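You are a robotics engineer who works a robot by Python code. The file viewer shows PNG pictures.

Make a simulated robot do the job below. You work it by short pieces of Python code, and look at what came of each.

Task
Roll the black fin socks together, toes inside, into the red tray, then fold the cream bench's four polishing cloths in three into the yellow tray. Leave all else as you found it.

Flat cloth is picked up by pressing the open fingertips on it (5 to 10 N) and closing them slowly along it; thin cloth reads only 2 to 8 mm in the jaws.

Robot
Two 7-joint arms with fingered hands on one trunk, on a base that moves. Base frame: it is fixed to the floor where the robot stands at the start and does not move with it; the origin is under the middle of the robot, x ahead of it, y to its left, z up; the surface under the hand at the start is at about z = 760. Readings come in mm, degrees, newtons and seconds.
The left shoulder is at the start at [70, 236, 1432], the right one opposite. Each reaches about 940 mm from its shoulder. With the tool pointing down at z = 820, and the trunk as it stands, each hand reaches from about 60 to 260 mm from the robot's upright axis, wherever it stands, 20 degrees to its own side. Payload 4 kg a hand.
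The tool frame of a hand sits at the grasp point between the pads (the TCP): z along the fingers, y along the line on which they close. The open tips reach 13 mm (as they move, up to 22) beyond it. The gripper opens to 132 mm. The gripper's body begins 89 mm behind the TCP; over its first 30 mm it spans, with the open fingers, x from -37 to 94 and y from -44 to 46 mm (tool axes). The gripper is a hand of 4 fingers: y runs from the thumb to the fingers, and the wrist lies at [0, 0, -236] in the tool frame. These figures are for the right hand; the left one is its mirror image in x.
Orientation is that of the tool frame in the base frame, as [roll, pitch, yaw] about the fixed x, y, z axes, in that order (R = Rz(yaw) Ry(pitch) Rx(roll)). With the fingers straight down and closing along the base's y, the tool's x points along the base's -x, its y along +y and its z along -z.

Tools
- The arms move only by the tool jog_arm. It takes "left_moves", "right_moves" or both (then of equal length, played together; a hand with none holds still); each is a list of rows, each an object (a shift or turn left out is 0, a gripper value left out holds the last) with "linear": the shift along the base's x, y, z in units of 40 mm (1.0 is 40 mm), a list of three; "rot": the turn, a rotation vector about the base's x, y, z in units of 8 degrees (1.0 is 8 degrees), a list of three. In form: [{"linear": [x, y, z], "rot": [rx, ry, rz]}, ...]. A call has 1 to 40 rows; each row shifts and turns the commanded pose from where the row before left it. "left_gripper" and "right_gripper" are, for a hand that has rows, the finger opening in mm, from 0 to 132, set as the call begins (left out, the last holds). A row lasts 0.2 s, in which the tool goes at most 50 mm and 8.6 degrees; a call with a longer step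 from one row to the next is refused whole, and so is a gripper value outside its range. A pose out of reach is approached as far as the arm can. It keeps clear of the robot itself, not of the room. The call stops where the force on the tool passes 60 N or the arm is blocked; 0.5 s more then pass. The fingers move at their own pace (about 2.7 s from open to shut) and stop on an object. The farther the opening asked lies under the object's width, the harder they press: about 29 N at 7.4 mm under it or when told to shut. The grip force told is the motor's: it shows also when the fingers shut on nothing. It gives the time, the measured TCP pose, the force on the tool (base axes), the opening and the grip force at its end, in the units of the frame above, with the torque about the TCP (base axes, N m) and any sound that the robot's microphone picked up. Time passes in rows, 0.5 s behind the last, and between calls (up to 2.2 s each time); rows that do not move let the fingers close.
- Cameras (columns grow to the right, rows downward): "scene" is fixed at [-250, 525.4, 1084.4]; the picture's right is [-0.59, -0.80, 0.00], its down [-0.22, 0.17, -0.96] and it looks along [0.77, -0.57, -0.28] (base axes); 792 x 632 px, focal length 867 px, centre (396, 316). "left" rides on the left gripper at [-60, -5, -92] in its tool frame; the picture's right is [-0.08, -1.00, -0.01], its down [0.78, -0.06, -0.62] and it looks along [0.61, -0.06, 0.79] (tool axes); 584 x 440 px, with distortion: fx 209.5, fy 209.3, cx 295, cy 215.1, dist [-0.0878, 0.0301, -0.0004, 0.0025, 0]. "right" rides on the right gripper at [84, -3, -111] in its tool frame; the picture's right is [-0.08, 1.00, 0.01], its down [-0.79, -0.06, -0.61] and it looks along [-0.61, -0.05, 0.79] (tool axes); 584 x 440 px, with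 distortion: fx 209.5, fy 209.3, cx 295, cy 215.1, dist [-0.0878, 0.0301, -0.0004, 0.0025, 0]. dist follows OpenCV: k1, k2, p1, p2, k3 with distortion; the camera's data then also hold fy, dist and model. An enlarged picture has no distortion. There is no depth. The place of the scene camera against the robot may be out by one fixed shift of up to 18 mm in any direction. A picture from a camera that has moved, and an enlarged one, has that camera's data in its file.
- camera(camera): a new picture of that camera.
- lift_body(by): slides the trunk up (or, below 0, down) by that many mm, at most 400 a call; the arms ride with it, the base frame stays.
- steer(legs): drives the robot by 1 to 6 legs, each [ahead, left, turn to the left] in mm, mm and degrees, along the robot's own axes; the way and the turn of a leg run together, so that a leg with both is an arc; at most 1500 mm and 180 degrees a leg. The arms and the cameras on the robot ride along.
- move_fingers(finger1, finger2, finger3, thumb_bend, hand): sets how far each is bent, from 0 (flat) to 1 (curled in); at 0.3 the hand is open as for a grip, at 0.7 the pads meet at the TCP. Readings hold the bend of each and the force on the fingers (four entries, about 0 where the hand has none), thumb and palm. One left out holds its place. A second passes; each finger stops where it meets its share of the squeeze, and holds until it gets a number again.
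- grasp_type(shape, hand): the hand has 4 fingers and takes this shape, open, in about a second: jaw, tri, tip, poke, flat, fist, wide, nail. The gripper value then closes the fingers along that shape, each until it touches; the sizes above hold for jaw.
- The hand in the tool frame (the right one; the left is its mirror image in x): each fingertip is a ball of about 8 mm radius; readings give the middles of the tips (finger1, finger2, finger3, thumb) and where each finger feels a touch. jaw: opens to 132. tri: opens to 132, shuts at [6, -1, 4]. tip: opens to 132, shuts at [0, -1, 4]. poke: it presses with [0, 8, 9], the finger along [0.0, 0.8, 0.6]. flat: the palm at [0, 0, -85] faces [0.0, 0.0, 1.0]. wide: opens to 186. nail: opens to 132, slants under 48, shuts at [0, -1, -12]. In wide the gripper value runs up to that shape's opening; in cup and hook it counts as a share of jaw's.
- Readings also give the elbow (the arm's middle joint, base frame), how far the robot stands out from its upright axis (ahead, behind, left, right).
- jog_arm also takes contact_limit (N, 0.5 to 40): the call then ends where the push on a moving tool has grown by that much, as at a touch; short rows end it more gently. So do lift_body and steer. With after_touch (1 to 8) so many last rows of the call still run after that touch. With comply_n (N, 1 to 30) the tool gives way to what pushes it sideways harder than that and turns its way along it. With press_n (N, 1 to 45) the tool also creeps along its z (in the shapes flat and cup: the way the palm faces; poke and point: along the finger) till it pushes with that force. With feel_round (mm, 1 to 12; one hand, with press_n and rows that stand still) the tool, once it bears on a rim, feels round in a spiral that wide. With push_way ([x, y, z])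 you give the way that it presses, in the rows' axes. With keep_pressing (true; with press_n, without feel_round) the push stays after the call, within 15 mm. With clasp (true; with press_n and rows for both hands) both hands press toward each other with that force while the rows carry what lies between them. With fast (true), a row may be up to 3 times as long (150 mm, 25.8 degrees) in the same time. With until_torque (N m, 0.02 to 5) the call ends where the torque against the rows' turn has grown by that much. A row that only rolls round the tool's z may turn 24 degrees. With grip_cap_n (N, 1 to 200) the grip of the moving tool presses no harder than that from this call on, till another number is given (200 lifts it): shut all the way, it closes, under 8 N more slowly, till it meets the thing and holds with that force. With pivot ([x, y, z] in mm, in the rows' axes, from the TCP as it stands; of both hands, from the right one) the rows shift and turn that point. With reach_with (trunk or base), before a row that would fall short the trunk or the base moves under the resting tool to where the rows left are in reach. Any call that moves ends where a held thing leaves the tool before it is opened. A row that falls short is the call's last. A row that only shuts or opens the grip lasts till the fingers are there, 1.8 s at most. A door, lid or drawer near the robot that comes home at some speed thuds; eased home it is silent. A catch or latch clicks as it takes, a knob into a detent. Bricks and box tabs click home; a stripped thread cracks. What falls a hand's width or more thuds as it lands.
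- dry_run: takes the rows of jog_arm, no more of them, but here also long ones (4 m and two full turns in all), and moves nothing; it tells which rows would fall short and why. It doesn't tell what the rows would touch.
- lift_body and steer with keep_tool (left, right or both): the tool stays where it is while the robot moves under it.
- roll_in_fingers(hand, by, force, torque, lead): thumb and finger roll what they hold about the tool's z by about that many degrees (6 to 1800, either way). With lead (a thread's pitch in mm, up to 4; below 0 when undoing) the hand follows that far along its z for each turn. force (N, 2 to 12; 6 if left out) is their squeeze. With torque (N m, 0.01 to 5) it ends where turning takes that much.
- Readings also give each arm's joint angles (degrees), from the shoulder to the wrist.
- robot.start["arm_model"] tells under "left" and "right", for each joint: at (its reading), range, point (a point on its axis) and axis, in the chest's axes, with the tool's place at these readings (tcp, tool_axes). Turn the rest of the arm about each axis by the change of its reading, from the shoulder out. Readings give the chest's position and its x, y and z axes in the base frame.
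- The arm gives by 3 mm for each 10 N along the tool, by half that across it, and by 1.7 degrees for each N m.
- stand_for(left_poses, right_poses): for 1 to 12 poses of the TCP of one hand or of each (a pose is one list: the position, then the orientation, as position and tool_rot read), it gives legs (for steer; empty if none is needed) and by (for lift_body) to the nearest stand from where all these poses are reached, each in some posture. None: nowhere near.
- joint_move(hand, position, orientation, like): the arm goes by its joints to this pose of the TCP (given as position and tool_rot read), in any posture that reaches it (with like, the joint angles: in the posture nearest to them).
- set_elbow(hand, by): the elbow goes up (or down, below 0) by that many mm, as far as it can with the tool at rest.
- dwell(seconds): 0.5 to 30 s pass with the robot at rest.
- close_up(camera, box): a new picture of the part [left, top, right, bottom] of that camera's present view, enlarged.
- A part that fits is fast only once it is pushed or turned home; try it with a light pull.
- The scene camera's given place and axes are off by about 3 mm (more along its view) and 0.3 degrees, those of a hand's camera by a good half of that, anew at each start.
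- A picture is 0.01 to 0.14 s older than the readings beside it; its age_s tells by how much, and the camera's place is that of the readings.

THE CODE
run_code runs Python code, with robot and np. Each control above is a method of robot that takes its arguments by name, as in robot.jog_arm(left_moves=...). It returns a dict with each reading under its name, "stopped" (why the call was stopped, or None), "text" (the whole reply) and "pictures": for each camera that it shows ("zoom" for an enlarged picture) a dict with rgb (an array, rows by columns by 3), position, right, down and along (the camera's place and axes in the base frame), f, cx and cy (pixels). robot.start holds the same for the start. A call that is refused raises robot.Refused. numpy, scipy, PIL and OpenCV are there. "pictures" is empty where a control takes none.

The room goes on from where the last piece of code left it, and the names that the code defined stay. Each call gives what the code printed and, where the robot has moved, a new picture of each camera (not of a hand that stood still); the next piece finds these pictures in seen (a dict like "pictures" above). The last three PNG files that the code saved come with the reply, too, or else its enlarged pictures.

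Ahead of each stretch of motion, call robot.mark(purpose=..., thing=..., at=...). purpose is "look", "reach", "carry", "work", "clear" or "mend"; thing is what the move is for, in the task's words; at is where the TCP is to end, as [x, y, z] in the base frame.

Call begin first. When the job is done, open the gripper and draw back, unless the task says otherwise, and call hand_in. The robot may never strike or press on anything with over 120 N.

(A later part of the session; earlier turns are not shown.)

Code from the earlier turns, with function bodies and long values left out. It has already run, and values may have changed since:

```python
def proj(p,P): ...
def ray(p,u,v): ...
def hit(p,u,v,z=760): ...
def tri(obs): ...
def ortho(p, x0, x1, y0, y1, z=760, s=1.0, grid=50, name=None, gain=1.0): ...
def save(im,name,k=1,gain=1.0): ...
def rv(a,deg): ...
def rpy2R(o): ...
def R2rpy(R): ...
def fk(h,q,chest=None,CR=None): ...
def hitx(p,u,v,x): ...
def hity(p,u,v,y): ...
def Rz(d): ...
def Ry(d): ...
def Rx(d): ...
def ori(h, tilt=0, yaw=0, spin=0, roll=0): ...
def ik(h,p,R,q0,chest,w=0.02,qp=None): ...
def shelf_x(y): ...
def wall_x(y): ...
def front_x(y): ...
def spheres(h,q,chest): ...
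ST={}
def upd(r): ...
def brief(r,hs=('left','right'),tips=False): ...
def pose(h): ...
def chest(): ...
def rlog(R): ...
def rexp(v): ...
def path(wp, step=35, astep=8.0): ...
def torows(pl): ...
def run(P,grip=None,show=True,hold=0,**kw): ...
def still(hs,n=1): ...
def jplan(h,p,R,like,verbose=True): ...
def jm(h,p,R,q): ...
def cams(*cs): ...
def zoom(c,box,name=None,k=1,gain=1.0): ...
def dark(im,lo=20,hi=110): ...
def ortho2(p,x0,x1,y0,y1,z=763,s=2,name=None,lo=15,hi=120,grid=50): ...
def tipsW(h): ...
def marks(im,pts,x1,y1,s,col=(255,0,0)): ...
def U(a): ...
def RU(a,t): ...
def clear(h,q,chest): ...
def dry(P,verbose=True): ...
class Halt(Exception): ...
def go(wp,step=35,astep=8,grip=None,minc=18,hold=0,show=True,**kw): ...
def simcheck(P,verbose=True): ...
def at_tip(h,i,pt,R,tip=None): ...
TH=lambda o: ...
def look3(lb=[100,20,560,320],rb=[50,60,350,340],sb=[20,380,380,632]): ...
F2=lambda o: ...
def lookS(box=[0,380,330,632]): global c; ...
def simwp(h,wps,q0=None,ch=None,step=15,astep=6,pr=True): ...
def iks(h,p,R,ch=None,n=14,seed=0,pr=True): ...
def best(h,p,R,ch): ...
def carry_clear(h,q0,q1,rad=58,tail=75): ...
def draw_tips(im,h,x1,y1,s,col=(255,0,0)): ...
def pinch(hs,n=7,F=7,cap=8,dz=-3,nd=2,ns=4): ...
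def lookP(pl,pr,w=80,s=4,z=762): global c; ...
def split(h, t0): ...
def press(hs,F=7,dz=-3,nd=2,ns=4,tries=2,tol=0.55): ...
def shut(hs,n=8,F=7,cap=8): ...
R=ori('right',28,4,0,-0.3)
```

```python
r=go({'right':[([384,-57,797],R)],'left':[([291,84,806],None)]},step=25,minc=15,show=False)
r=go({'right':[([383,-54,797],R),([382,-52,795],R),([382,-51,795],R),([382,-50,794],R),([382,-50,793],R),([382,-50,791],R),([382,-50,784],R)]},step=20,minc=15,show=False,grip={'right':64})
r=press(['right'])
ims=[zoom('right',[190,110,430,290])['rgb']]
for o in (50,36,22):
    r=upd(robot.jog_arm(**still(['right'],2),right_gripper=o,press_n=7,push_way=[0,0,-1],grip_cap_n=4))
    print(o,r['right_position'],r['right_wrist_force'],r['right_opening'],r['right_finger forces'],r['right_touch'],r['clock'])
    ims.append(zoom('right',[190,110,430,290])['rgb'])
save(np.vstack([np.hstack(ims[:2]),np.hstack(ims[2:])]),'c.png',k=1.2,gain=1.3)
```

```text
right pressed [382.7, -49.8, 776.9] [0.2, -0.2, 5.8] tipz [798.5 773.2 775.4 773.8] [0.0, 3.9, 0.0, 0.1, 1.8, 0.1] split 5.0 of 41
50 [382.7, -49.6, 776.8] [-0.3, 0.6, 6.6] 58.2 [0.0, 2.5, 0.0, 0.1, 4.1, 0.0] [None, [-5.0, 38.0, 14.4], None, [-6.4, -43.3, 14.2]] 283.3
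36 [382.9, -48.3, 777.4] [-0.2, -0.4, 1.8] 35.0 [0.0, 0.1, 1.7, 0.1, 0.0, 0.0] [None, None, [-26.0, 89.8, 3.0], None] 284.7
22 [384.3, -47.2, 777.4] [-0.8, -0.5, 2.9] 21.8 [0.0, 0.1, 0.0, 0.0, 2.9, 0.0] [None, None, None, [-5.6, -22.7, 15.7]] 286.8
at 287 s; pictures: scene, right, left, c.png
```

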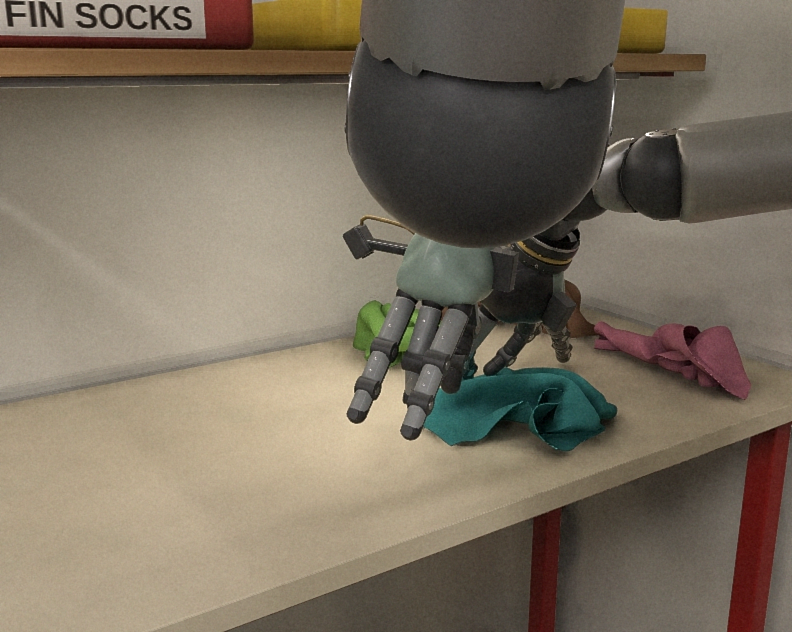

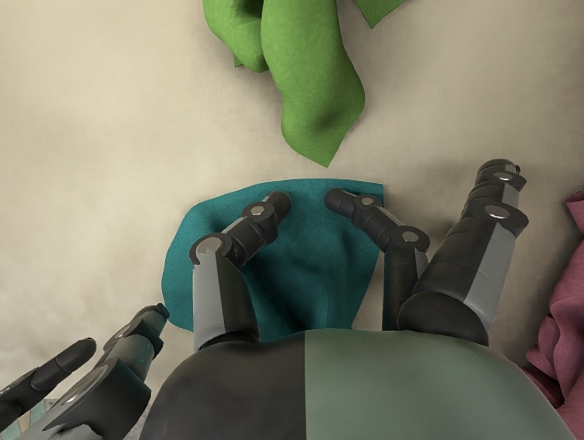

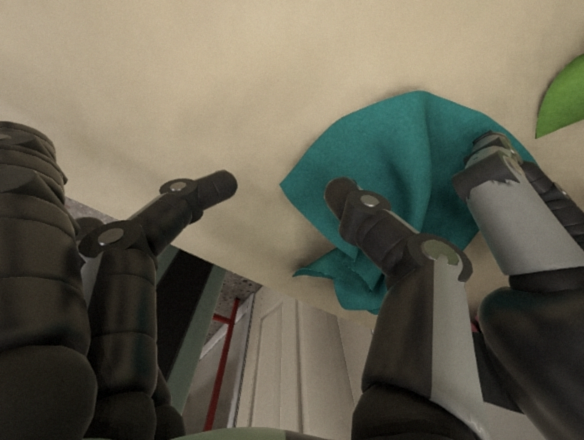

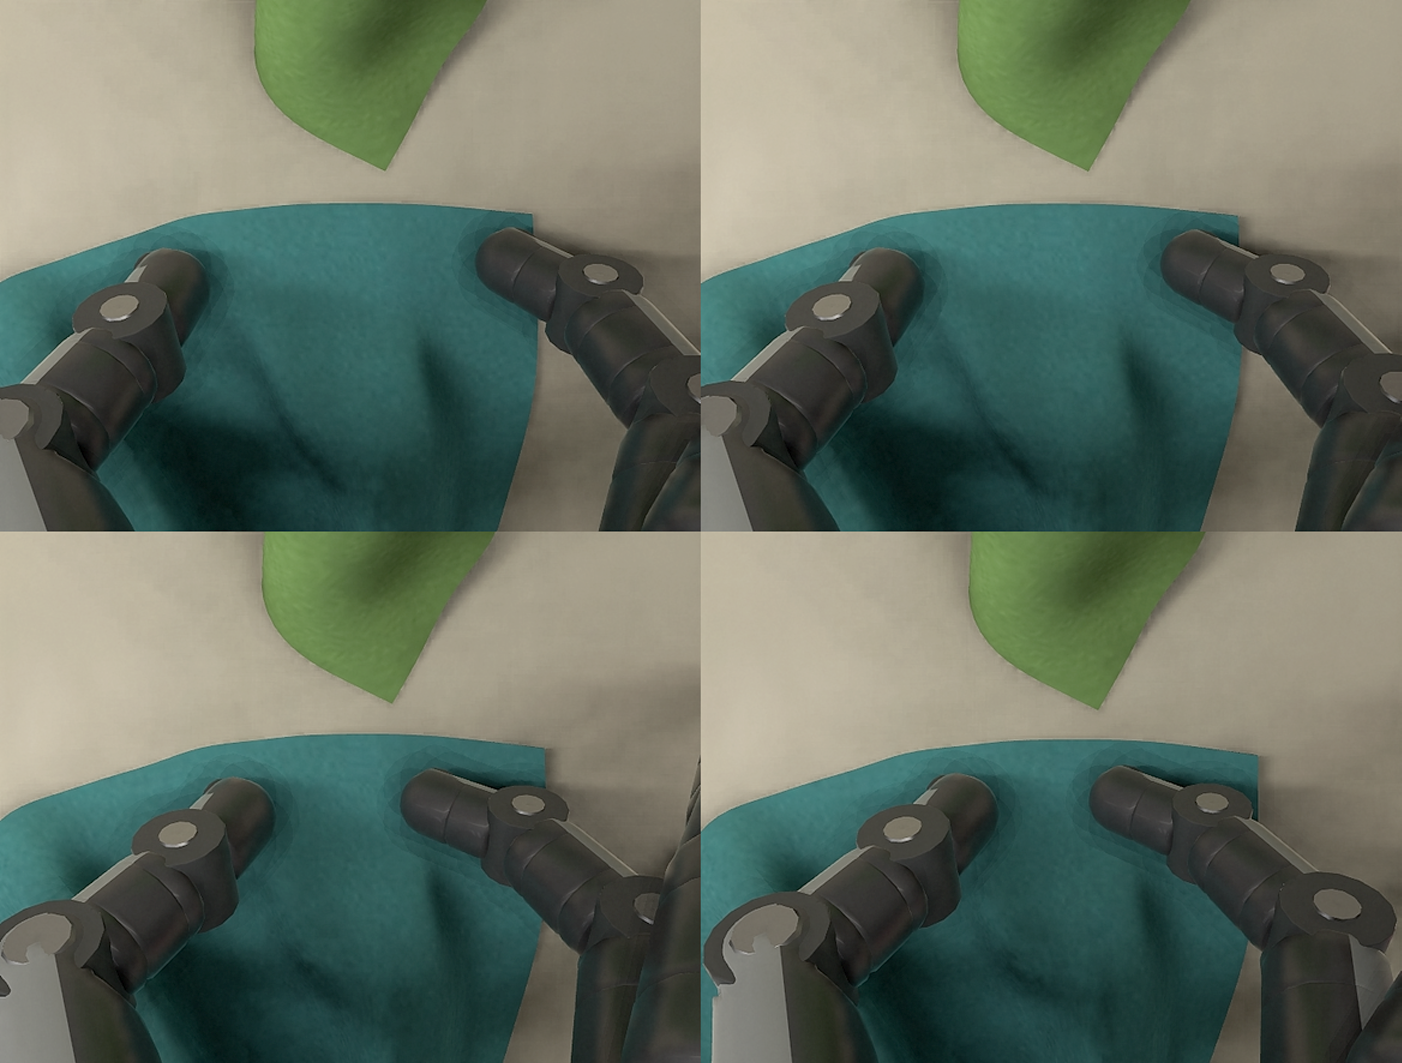

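```python
robot.mark(purpose='reach',thing='teal polishing cloth',at=[300,42,773])
Rl=ori('left',1,27)
r=go({'right':[([378,-60,812],ori('right',32,8)),([360,-100,850],ori('right',36,10))],'left':[([294,70,804],ori('left',4,27)),([300,41,790],Rl)]},step=18,minc=15,grip={'left':50})
lookP((300,50),None)
```

```text
right rows 7 end q [-10.  11.  -3. 105. -20. -56. 109.] maxerr 0.0 min clear (47, 'cam-lamp', 7)
left rows 7 end q [ 16.  -9. -38.  69. -15. -85. 171.] maxerr 4.3 min clear (45, 'wrist-shelf', 5)
left hand would fall short: row 4, 5, 6, 7 (row 4: the arm would meet the robot's body; short by 8.0 mm and 1.0 degrees; another posture of the arm reaches the last pose; with reach_with the robot looks for a place from which the rows are in reach)
Traceback (most recent call last):
  File "code125", line 3, in <module>
    r=go({'right':[([378,-60,812],ori('right',32,8)),([360,-100,850],ori('right',36,10))],'left':[([294,70,804],ori('left',4,27)),([300,41,790],Rl)]},step=18,minc=15,grip={'left':50})
  File "code32", line 42, in go
    if not dry(P): raise Halt('reach')
                   ^^^^^^^^^^^^^^^^^^^
Halt: reach
at 287 s; pictures: scene
```

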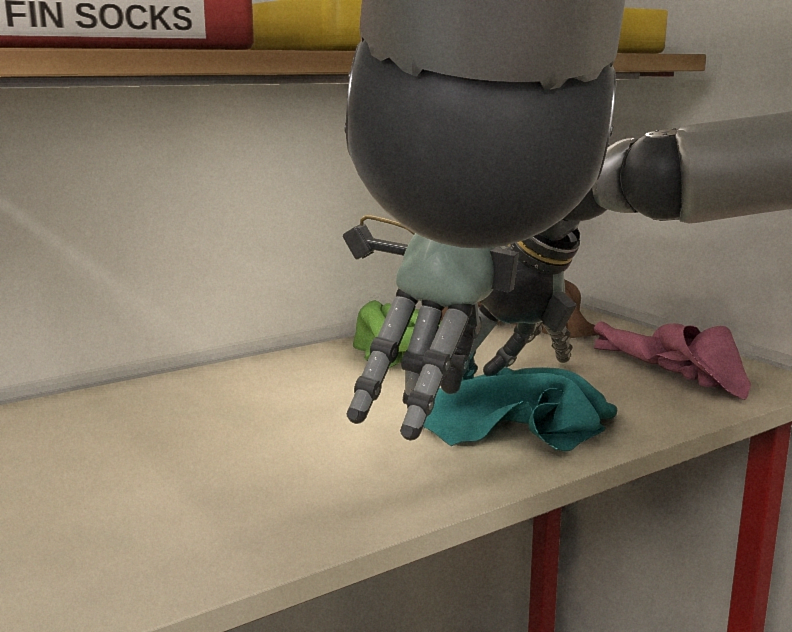

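```python
Rl=ori('left',1,6)
r=go({'right':[([378,-60,812],ori('right',32,8)),([360,-100,850],ori('right',36,10))],'left':[([292,72,804],ori('left',4,17)),([294,40,792],Rl)]},step=18,minc=15,grip={'left':47})
lookP((300,50),None)
```

```text
right rows 7 end q [-10.  11.  -3. 105. -20. -56. 109.] maxerr 0.0 min clear (47, 'cam-lamp', 7)
left rows 7 end q [ 20.  -9. -36.  65. -38. -84. 171.] maxerr 1.5 min clear (47, 'wrist-shelf', 6)
left hand would fall short: row 4, 5, 6, 7 (row 4: the arm would meet the robot's body; short by 4.0 mm and 1.0 degrees; the last pose is in reach with the trunk moved by 50.0 mm; with reach_with the robot looks for a place from which the rows are in reach)
Traceback (most recent call last):
  File "code126", line 2, in <module>
    r=go({'right':[([378,-60,812],ori('right',32,8)),([360,-100,850],ori('right',36,10))],'left':[([292,72,804],ori('left',4,17)),([294,40,792],Rl)]},step=18,minc=15,grip={'left':47})
  File "code32", line 42, in go
    if not dry(P): raise Halt('reach')
                   ^^^^^^^^^^^^^^^^^^^
Halt: reach
at 287 s; pictures: scene
```

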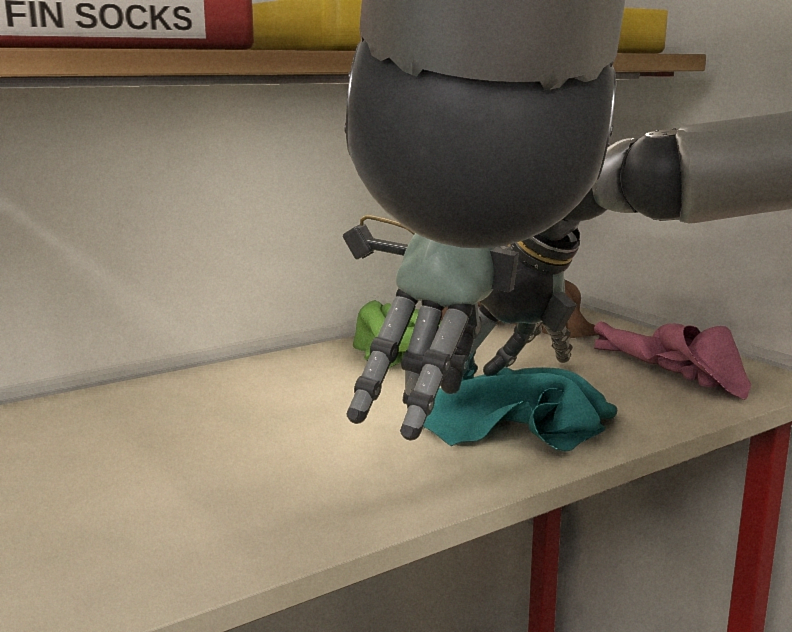

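```python
for dz in (0,-60,-110):
    print(dz); iks('left',[294,40,773],ori('left',1,10),chest()+[0,0,dz],n=6)
```

```text
0
   [ 21.  -9. -38.  62. -33. -81. 171.] (57, 'wrist-shelf') elb [  43.  280. 1084.]
   [ 21.  -9. -38.  62. -33. -81. 171.] (57, 'wrist-shelf') elb [  43.  280. 1084.]
   [ 21.  -9. -38.  62. -33. -81. 171.] (57, 'wrist-shelf') elb [  43.  280. 1084.]
   [ 21.  -9. -38.  62. -33. -81. 171.] (57, 'wrist-shelf') elb [  43.  280. 1084.]
   [ 21.  -9. -38.  62. -33. -81. 171.] (57, 'wrist-shelf') elb [  43.  280. 1084.]
   [ 21.  -9. -38.  62. -33. -81. 171.] (57, 'wrist-shelf') elb [  43.  280. 1084.]
-60
-110
at 287 s; pictures: none, as the robot has not moved
```

```python
robot.mark(purpose='reach',thing='teal polishing cloth',at=[284,39,773])
Rr=ori('right',1,-9)
wl=[([285,140,830],ori('left',12,15)),([275,215,860],ori('left',25,0)),([270,250,870],ori('left',35,-10))]
wr=[([370,-45,818],ori('right',27,4)),([310,15,830],ori('right',10,-4)),([284,39,815],Rr)]
simwp('left',wl); simwp('right',wr)
r=go({'right':wr,'left':wl},step=24,minc=15,grip={'right':45,'left':60})
print(r['left_elbow'],r['right_elbow'])
lookP(None,(290,40))
```

```text
[285. 140. 830.] q [  8.   6. -44.  95.   3. -90. 146.] err 0.0 (64, 'wrist-shelf') aa 55 elbow [ -28.  371. 1053.]
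[275. 215. 860.] q [  2.  25. -45. 113.  -0. -79. 141.] err 0.0 (100, 'fore-scenecam') aa 111 elbow [ -65.  483. 1071.]
[270. 250. 870.] q [  1.  40. -52. 119.   7. -63. 137.] err 0.0 (90, 'fore-scenecam') aa 199 elbow [ -75.  560. 1114.]
[370. -45. 818.] q [ -2.   8. -17.  96.  -2. -66. 107.] err 0.0 (64, 'wrist-shelf') aa 32 elbow [ -80. -159. 1048.]
[310.  15. 830.] q [  2.   4. -25.  97.   5. -89. 114.] err 0.0 (52, 'wrist-shelf') aa -36 elbow [ -58. -130. 1047.]
[284.  39. 815.] q [  3.  -0. -25.  92.   7. -95. 117.] err 0.0 (45, 'wrist-shelf') aa -58 elbow [ -50. -102. 1049.]
right rows 9 end q [  3.  -0. -25.  92.   7. -95. 117.] maxerr 0.0 min clear (45, 'wrist-shelf', 9)
left rows 9 end q [  1.  40. -51. 119.   7. -63. 137.] maxerr 0.0 min clear (68, 'wrist-shelf', 1)
right p [283.1, 41.2, 814.0] o [179.7, -0.9, -8.7] F [-0.1, 0.1, -0.3] open 45.6 g 0.1 q [3.6, 0.0, -25.9, 92.1, 9.8, -94.8, 114.8] ff [0.1, 0.1, 0.1, 0.1, 0.0, 0.1]
left p [269.5, 252.3, 869.7] o [-179.6, 34.9, 170.4] F [0.0, 0.2, 0.2] open 59.5 g 0.0 q [2.4, 41.5, -53.3, 119.0, 6.0, -63.3, 139.7] ff [0.0, 0.1, 0.0, 0.1, 0.1, 0.1]
t 289.6 chest [-168.5, 120.8, 1393.2] base [-168.6, 118.2, -0.2]
[-71.0, 566.0, 1117.1] [-51.0, -103.0, 1048.9]
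at 290 s; pictures: scene, right, left, c.png
```

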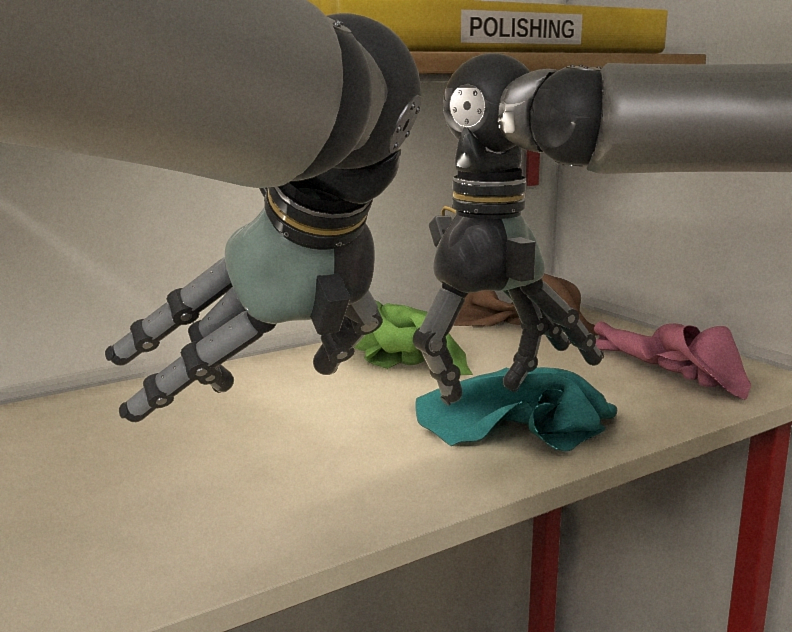

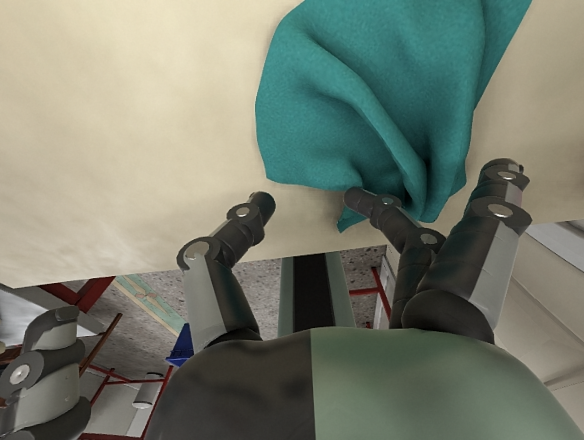

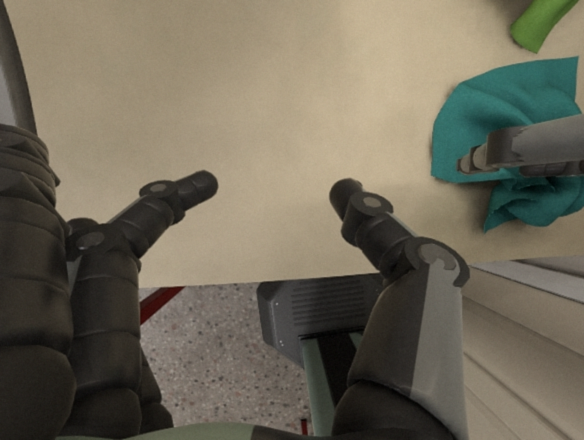

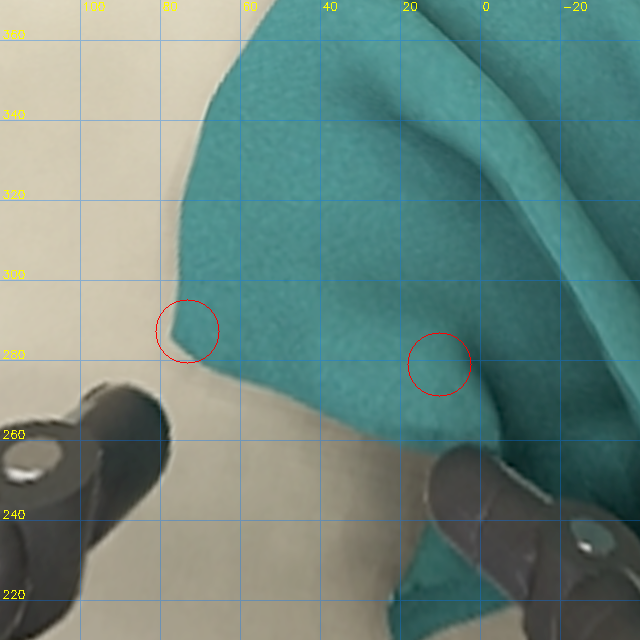

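```python
r=go({'right':[([289,36,781],ori('right',0,-11,0,0))]},step=12,minc=15)
r=press(['right'])
i0=zoom('right',[190,110,430,290])['rgb']
r=shut(['right'],n=10)
print(r['right_touch'])
i1=zoom('right',[190,110,430,290])['rgb']
save(np.hstack([i0,i1]),'c.png',k=1.2,gain=1.3)
z=zoom('scene',[400,330,630,490],'b.png',k=1.3,gain=1.3)
```

```text
right rows 3 end q [  4.  -2. -23.  85.  10. -90. 114.] maxerr 0.0 min clear (46, 'wrist-shelf', 1)
right p [290.3, 34.4, 780.9] o [-180.0, -0.1, -11.1] F [0.0, 0.1, 0.1] open 45.5 g 0.1 q [4.3, -1.7, -23.1, 85.4, 10.3, -89.8, 113.9] ff [0.0, 0.1, 0.0, 0.1, 0.0, 0.1]
t 291.2 chest [-168.4, 120.4, 1393.2] base [-168.6, 118.2, -0.2]
right pressed [291.0, 35.5, 774.8] [0.3, 0.7, 5.6] tipz [780.3 770.1 779.9 771.5] [0.0, 0.1, 0.0, 0.1, 1.1, 0.1] split -3.5 of 28
right p [291.1, 36.8, 774.2] o [-179.8, -0.2, -11.0] F [-0.3, 1.3, 7.9] open 9.3 g 8.3 q [4.4, -2.2, -22.8, 83.9, 10.4, -88.4, 113.5] ff [0.0, 0.1, 0.0, 0.0, 3.1, 0.0]
t 295.6 chest [-169.2, 120.9, 1393.0] base [-168.6, 118.2, -0.2]
[None, None, None, [1.7, -12.0, 12.9]]
at 296 s; pictures: scene, right, c.png, b.png
```

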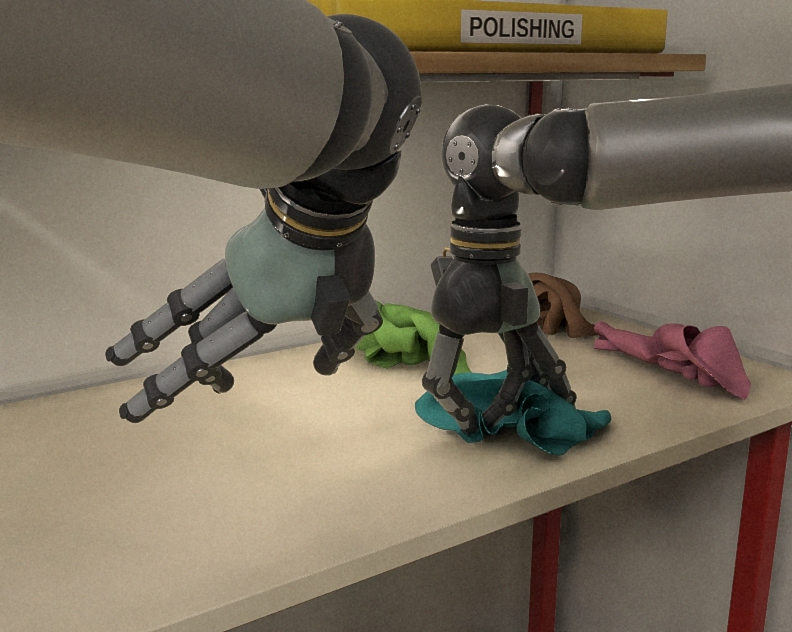

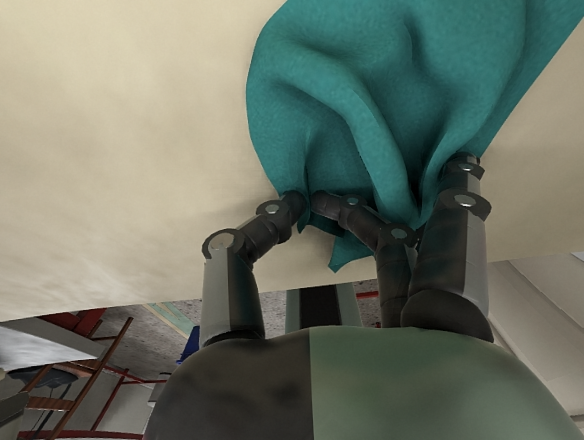

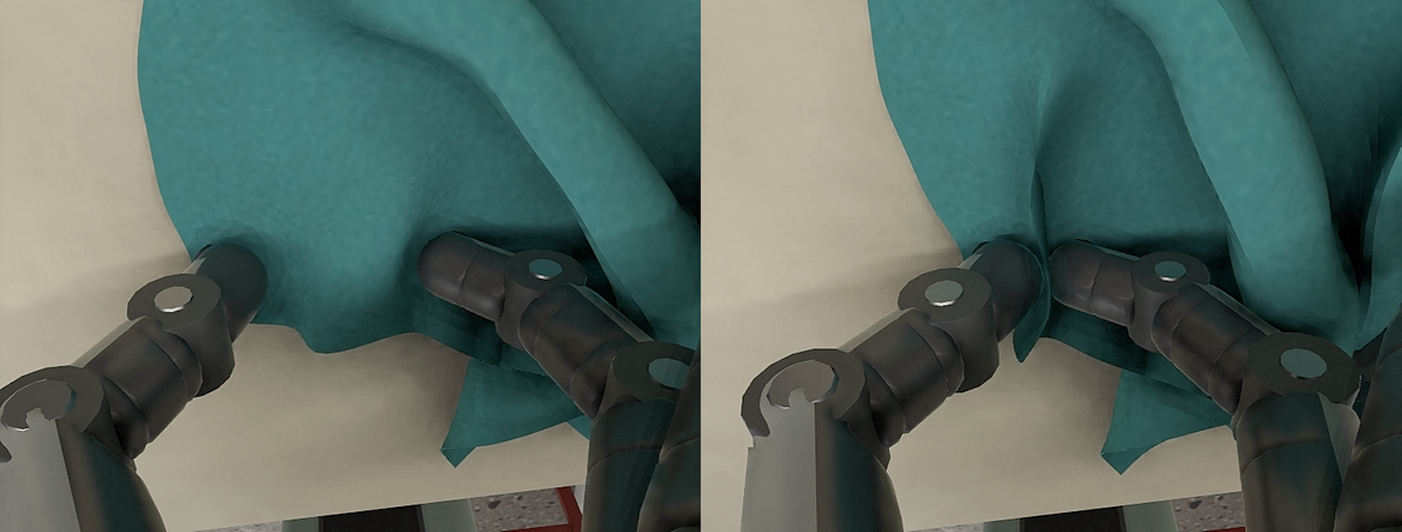

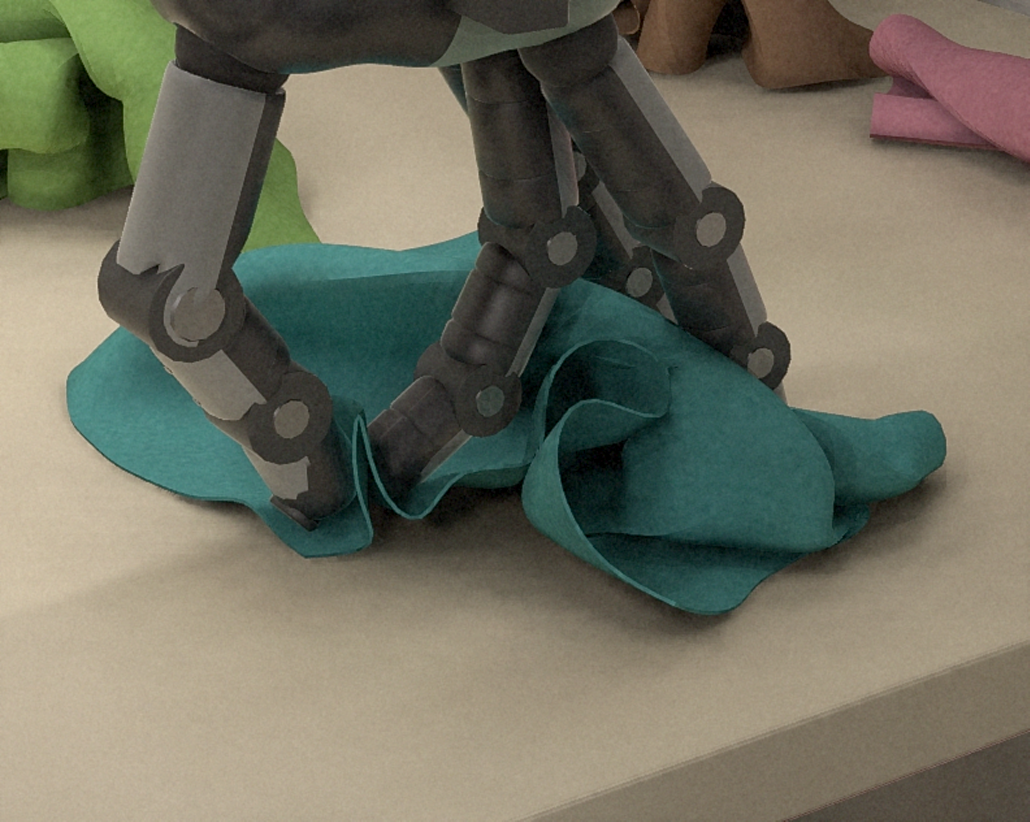

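```python
robot.mark(purpose='work',thing='teal polishing cloth',at=[280,60,1120])
r=upd(robot.lift_body(by=60)); brief(r)
wr=[([285,50,930],ori('right',22,-4)),([280,60,1030],ori('right',38,4)),([280,60,1120],ori('right',48,8))]
simwp('right',wr,step=25)
r=go({'right':wr[:2]},step=28,minc=15)
print(r['right_elbow'])
```

```text
left p [269.9, 251.8, 928.6] o [-179.6, 34.8, 170.4] F [0.1, 0.0, 0.4] open 59.5 g 0.1 q [2.5, 41.5, -53.7, 118.7, 6.2, -63.1, 139.7] ff [0.0, 0.0, 0.1, 0.0, 0.0, 0.0]
right p [290.4, 34.5, 830.1] o [-180.0, -0.1, -11.1] F [-0.1, -0.1, 0.1] open 8.9 g 8.0 q [4.3, -2.1, -22.6, 83.3, 9.8, -87.8, 114.0] ff [0.0, 0.0, 0.1, 0.0, 0.1, 0.1]
t 296.9 chest [-167.9, 120.5, 1454.0] base [-168.6, 118.2, -0.2]
[285.  50. 930.] q [  6.  19. -49. 109.  18. -86. 128.] err 0.0 (25, 'cam-shelf') aa 122 elbow [ -45. -205. 1122.]
[ 280.   60. 1030.] q [ 31.  37. -81. 127.  19. -87. 151.] err 0.0 (-28, 'fore-rwall') aa 122 elbow [  58. -298. 1202.]
[ 280.   60. 1120.] q [ 50.  42. -93. 138.   9. -90. 168.] err 0.0 (-54, 'fore-rwall') aa 140 elbow [ 114. -324. 1273.]
right rows 8 end q [ 31.  37. -81. 127.  18. -87. 151.] maxerr 0.0 min clear (-28, 'fore-rwall', 8)
right rows 8 end q [ 31.  37. -81. 127.  18. -87. 151.] maxerr 0.0 min clear (-28, 'fore-rwall', 8)
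Traceback (most recent call last):
  File "code130", line 5, in <module>
    r=go({'right':wr[:2]},step=28,minc=15)
  File "code32", line 41, in go
    if W<minc: simcheck(P); raise Halt('clearance %s'%W)
                            ^^^^^^^^^^^^^^^^^^^^^^^^^^^^
Halt: clearance -28
at 297 s; pictures: scene, right, left
```

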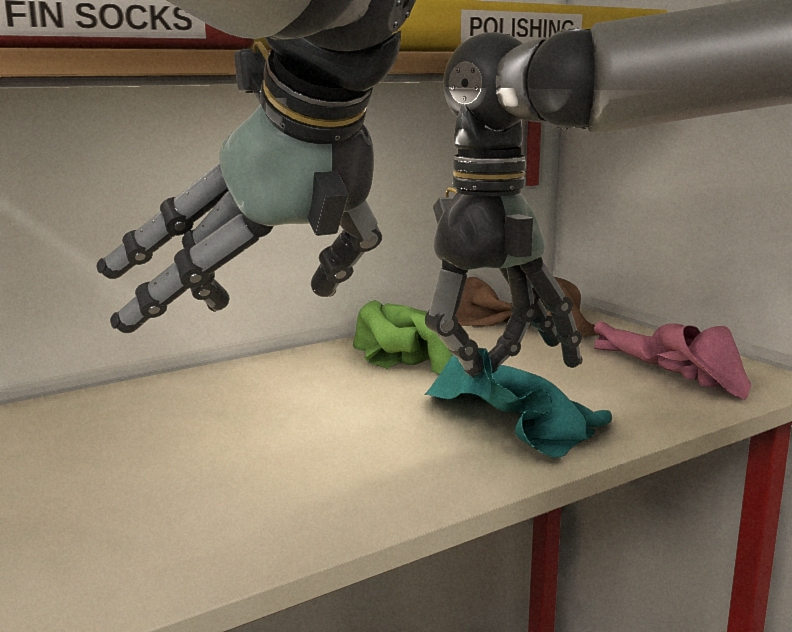

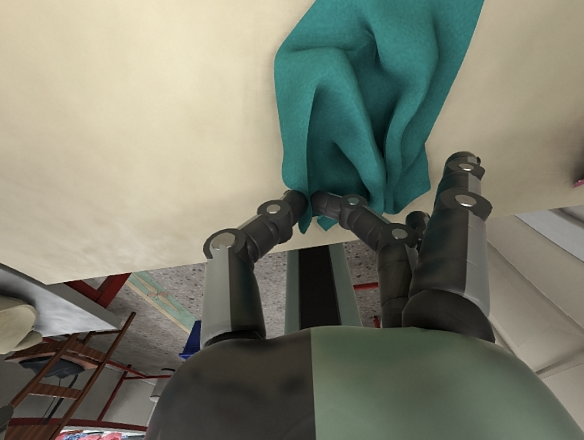

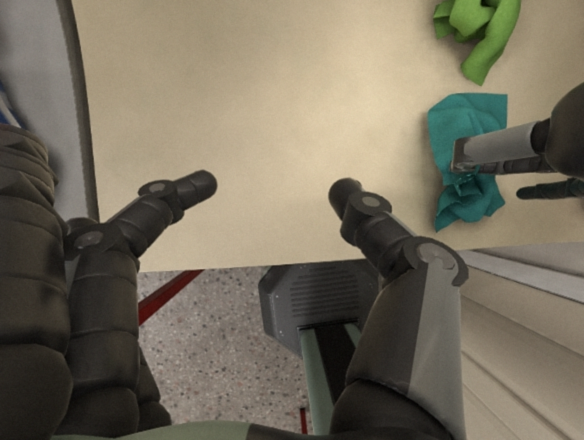

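```python
for y1,y2,y3,py in [(10,25,35,60),(-25,-30,-30,60),(-10,-10,-10,0),(15,40,50,90)]:
    print(y1,y2,y3,py)
    simwp('right',[([280,(35+py)/2,930],ori('right',22,y1)),([280,py,1030],ori('right',38,y2)),([280,py,1120],ori('right',48,y3))],step=25)
print(); iks('right',[280,60,1120],ori('right',48,15),n=10)
```

```text
10 25 35 60
[280.  48. 930.] q [ -3.  14. -36. 112.   7. -81. 112.] err 0.0 (28, 'cam-shelf') aa 134 elbow [ -94. -182. 1112.]
[ 280.   60. 1030.] q [-15.  10. -23. 129.  -9. -74. 100.] err 0.0 (39, 'cam-shelf') aa 136 elbow [-157. -160. 1113.]
[ 280.   60. 1120.] q [  0.  14.  -9. 138. -83. -61. 166.] err 0.4 (73, 'fore-rwall') aa 166 elbow [ -66. -197. 1117.]
-25 -30 -30 60
[280.  48. 930.] q [ 16.  21. -63. 106.  27. -94. 151.] err 0.0 (28, 'cam-shelf') aa 108 elbow [   9. -212. 1137.]
[ 280.   60. 1030.] q [  53.   21. -105.  114.   46. -114.  171.] err 1.3 (39, 'cam-shelf') aa 81 elbow [ 164. -209. 1246.]
[ 280.   60. 1120.] q [  62.   26. -106.  127.   42. -114.  171.] err 20.9 (30, 'fore-rwall') aa 96 elbow [ 185. -240. 1296.]
-10 -10 -10 0
[280.  18. 930.] q [  4.  22. -48. 111.  20. -86. 131.] err 0.0 (26, 'cam-shelf') aa 146 elbow [ -53. -225. 1126.]
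[ 280.    0. 1030.] q [ 34.  42. -82. 128.  15. -93. 167.] err 0.0 (-54, 'fore-rwall') aa 153 elbow [  59. -324. 1225.]
[ 280.    0. 1120.] q [  86.   27. -139.  138.   59. -106.  171.] err 0.3 (-58, 'fore-rwall') aa 176 elbow [ 218. -252. 1408.]
15 40 50 90
[280.  62. 930.] q [ -4.  12. -35. 111.   4. -81. 108.] err 0.0 (29, 'cam-shelf') aa 123 elbow [ -97. -168. 1110.]
[ 280.   90. 1030.] q [-10.  -9.  -1. 123. -70. -74. 121.] err 0.3 (41, 'cam-shelf') aa 125 elbow [-125.  -60. 1111.]
[ 280.   90. 1120.] q [  8.  21. -14. 133. -83. -47. 162.] err 0.1 (40, 'fore-rwall') aa 154 elbow [ -23. -230. 1134.]

   [-11.  -9. -41. 138.  83. -62.  15.] (139, 'palm-tray') elb [-138.  -40. 1116.]
   [-11.  -9. -41. 138.  83. -62.  15.] (139, 'palm-tray') elb [-138.  -40. 1116.]
   [-11.  -9. -41. 138.  83. -62.  15.] (139, 'palm-tray') elb [-138.  -40. 1116.]
   [ 23.  41. -57. 139. -25. -83. 171.] (-51, 'fore-rwall') elb [  26. -321. 1202.]
   [ 23.  41. -57. 139. -25. -83. 171.] (-51, 'fore-rwall') elb [  26. -321. 1202.]
   [ 23.  41. -57. 139. -25. -83. 171.] (-51, 'fore-rwall') elb [  26. -321. 1202.]
   [ 24.  41. -59. 139. -23. -82. 170.] (-53, 'fore-rwall') elb [  28. -323. 1205.]
   [ 28.  43. -65. 140. -13. -82. 165.] (-62, 'fore-rwall') elb [  40. -332. 1219.]
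   [ 35.  45. -77. 140.   3. -82. 158.] (-70, 'fore-rwall') elb [  61. -340. 1241.]
   [ 41.  46. -86. 140.  14. -82. 152.] (-72, 'fore-rwall') elb [  78. -342. 1257.]
at 297 s; pictures: none, as the robot has not moved
```

```python
wr=[([272,48,930],ori('right',22,11)),([272,60,1030],ori('right',38,24)),([275,60,1120],ori('right',48,26))]
simwp('right',wr,step=25)
r=go({'right':wr[:2]},step=28,minc=15)
print(r['right_elbow'])
if r['right_elbow'][1]>-200:
    r=go({'right':wr[2:]},step=28,minc=15); print(r['right_elbow'])
c=cams('scene')
```

```text
[272.  48. 930.] q [ -4.  15. -36. 113.   7. -81. 111.] err 0.0 (33, 'cam-shelf') aa 133 elbow [-100. -185. 1113.]
[ 272.   60. 1030.] q [-13.  15. -28. 130.  -4. -73. 103.] err 0.0 (47, 'cam-shelf') aa 136 elbow [-149. -191. 1118.]
[ 275.   60. 1120.] q [-20.   1. -16. 141. -17. -74.  95.] err 0.1 (85, 'fore-rwall') aa 162 elbow [-188. -110. 1117.]
right rows 8 end q [-13.  15. -28. 130.  -4. -73. 103.] maxerr 0.0 min clear (34, 'cam-shelf', 3)
right p [271.4, 60.2, 1030.5] o [-179.8, -38.1, 23.7] F [-0.1, 0.2, -0.1] open 8.7 g 8.0 q [-13.2, 14.7, -28.7, 130.2, -0.9, -73.7, 100.6] ff [0.1, 0.0, 0.0, 0.1, 0.0, 0.0]
t 300.0 chest [-168.7, 119.7, 1452.6] base [-168.6, 118.2, -0.2]
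[-152.0, -190.0, 1116.0]
right rows 4 end q [-20.   0. -17. 141. -13. -74.  92.] maxerr 0.1 min clear (88, 'fore-rwall', 1)
right p [274.1, 61.6, 1119.9] o [180.0, -47.8, 26.0] F [0.3, 0.3, -0.3] open 8.7 g 8.1 q [-19.6, 0.8, -17.4, 140.9, -13.0, -74.4, 92.6] ff [0.1, 0.1, 0.1, 0.1, 0.0, 0.1]
t 301.6 chest [-169.4, 121.2, 1453.1] base [-168.6, 118.2, -0.2]
[-189.1, -111.1, 1116.0]
at 302 s; pictures: scene, right
```

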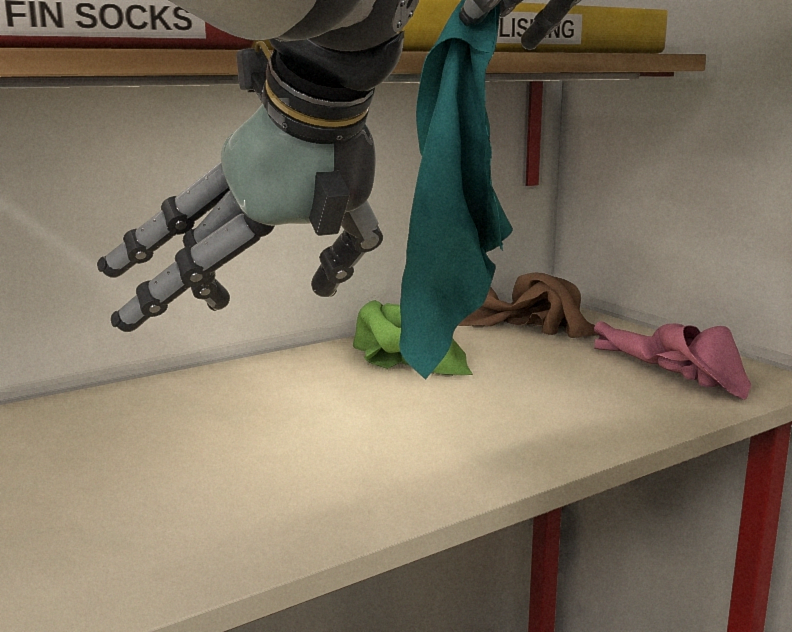

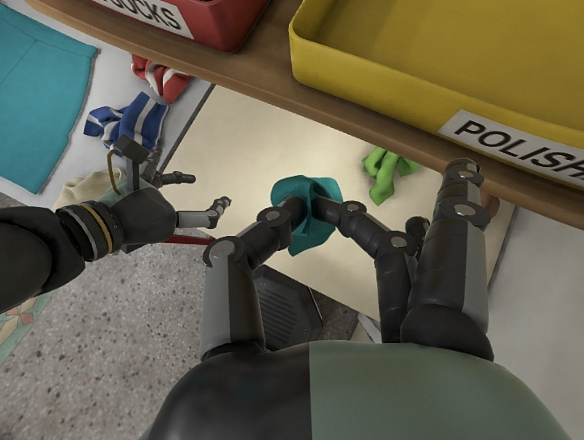

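```python
zs=zoom('scene',[300,0,640,400],'a.png',k=1.6,gain=1.4)
c=cams('left','right'); save(c['left']['rgb'],'b.png',k=1.8,gain=1.3)
zr=zoom('right',[250,160,370,270],'c.png',k=1.5,gain=1.4)
```

```text
at 303 s; pictures: a.png, b.png, c.png
```

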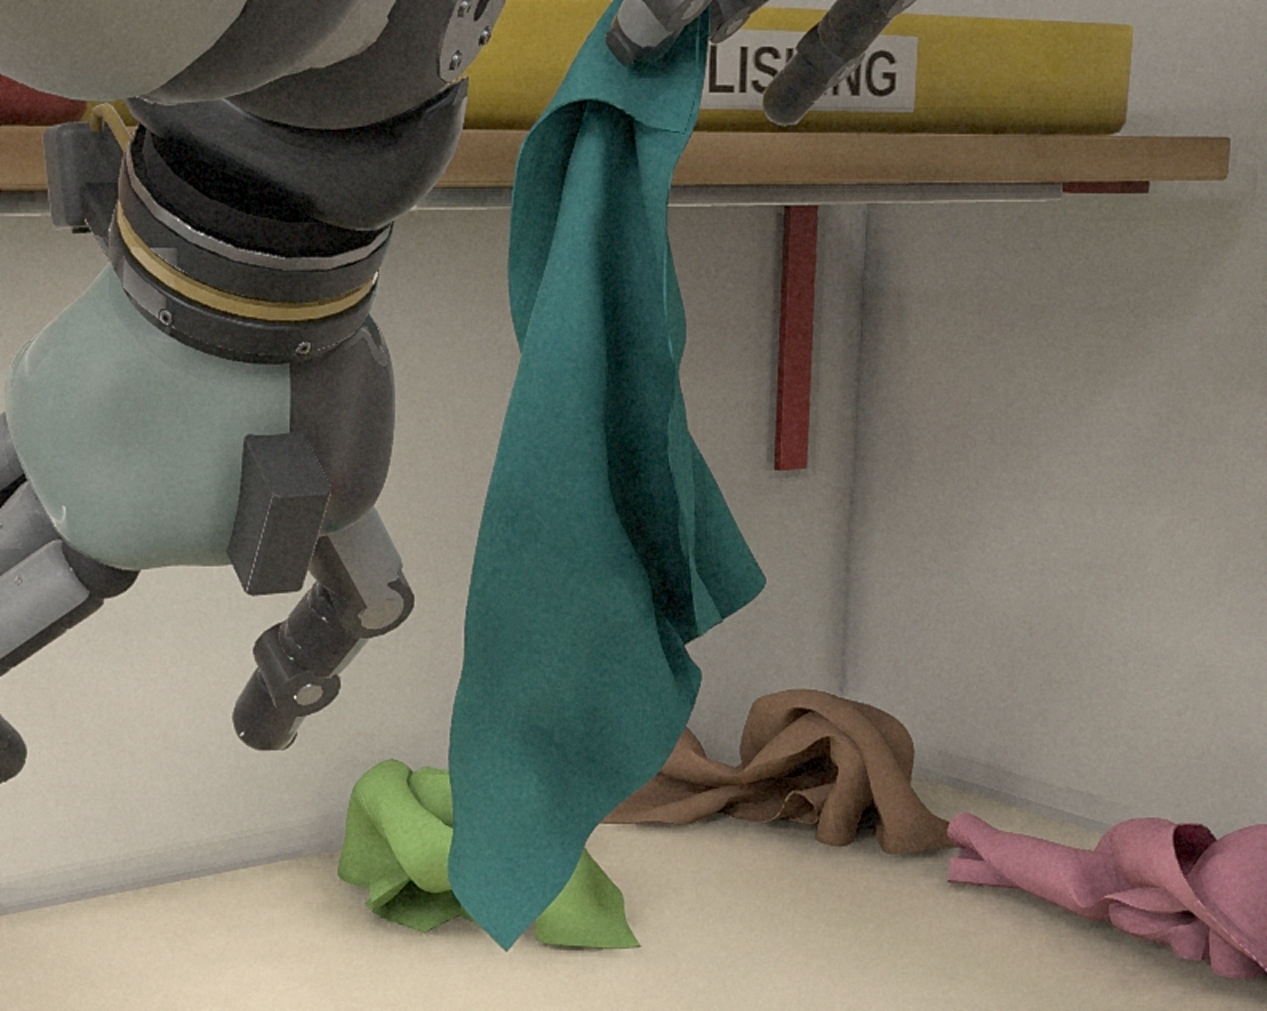

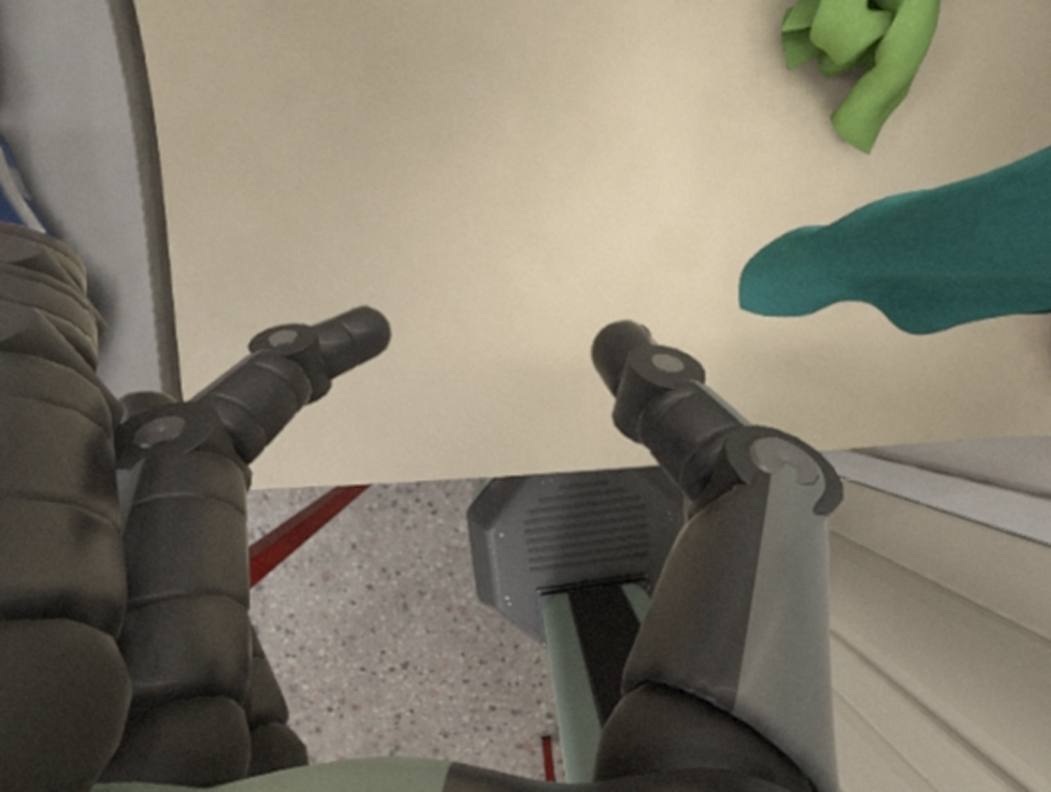

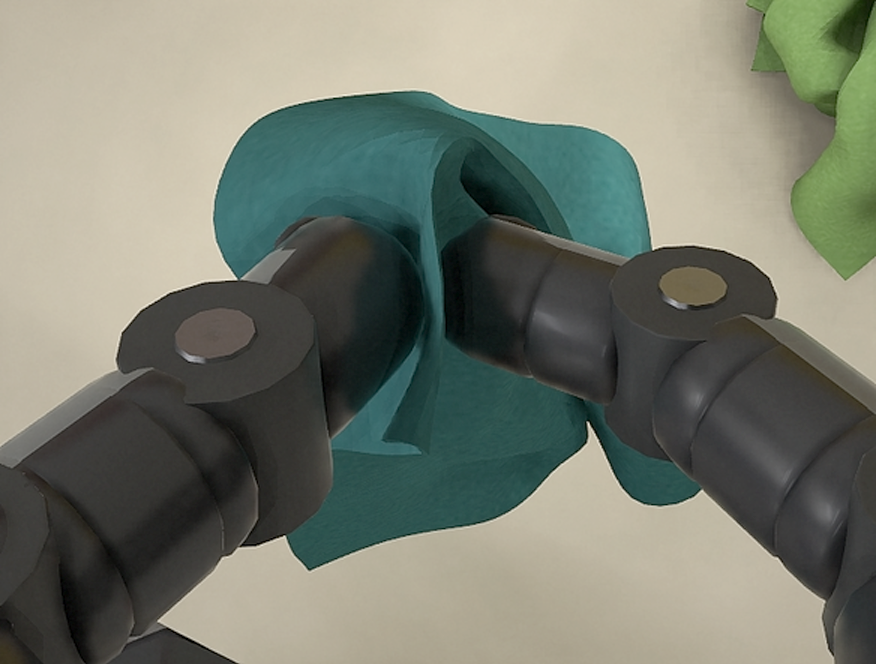

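```python
print('bottom',tri([(zs,507/1.6,950/1.6),(zr,310/1.5,570/1.5),(c['left'],742/1.8,307/1.8)]))
print('C3?',tri([(zs,693/1.6,640/1.6),(zr,587/1.5,440/1.5)]))
print('lobe',tri([(zs,765/1.6,585/1.6),(zr,680/1.5,500/1.5)]))
print('fold',tri([(zs,700/1.6,685/1.6),(zr,520/1.5,505/1.5)]), tri([(zs,700/1.6,685/1.6),(c['left'],920/1.8,330/1.8)]))
z3=zoom('scene',[440,150,540,290],'a.png',k=1.5,gain=1.8)
zl=zoom('left',[400,60,584,220],'b.png',k=1.6,gain=1.6)
```

```text
bottom (array([260.1, 104.5, 840.3]), [16.113538596565032, 38.777148887507714, 24.41676067532344])
C3? (array([289.5,  23.9, 929. ]), [1.2413329612538748, 1.2413329612539128])
lobe (array([282.1,  -1.1, 946.2]), [1.7482199168269903, 1.7482199168270427])
fold (array([269.6,  35. , 918.5]), [1.4444094141201282, 1.4444094141200872]) (array([255.9,  65.1, 912.7]), [16.793221525413095, 16.79322152541305])
at 303 s; pictures: a.png, b.png
```

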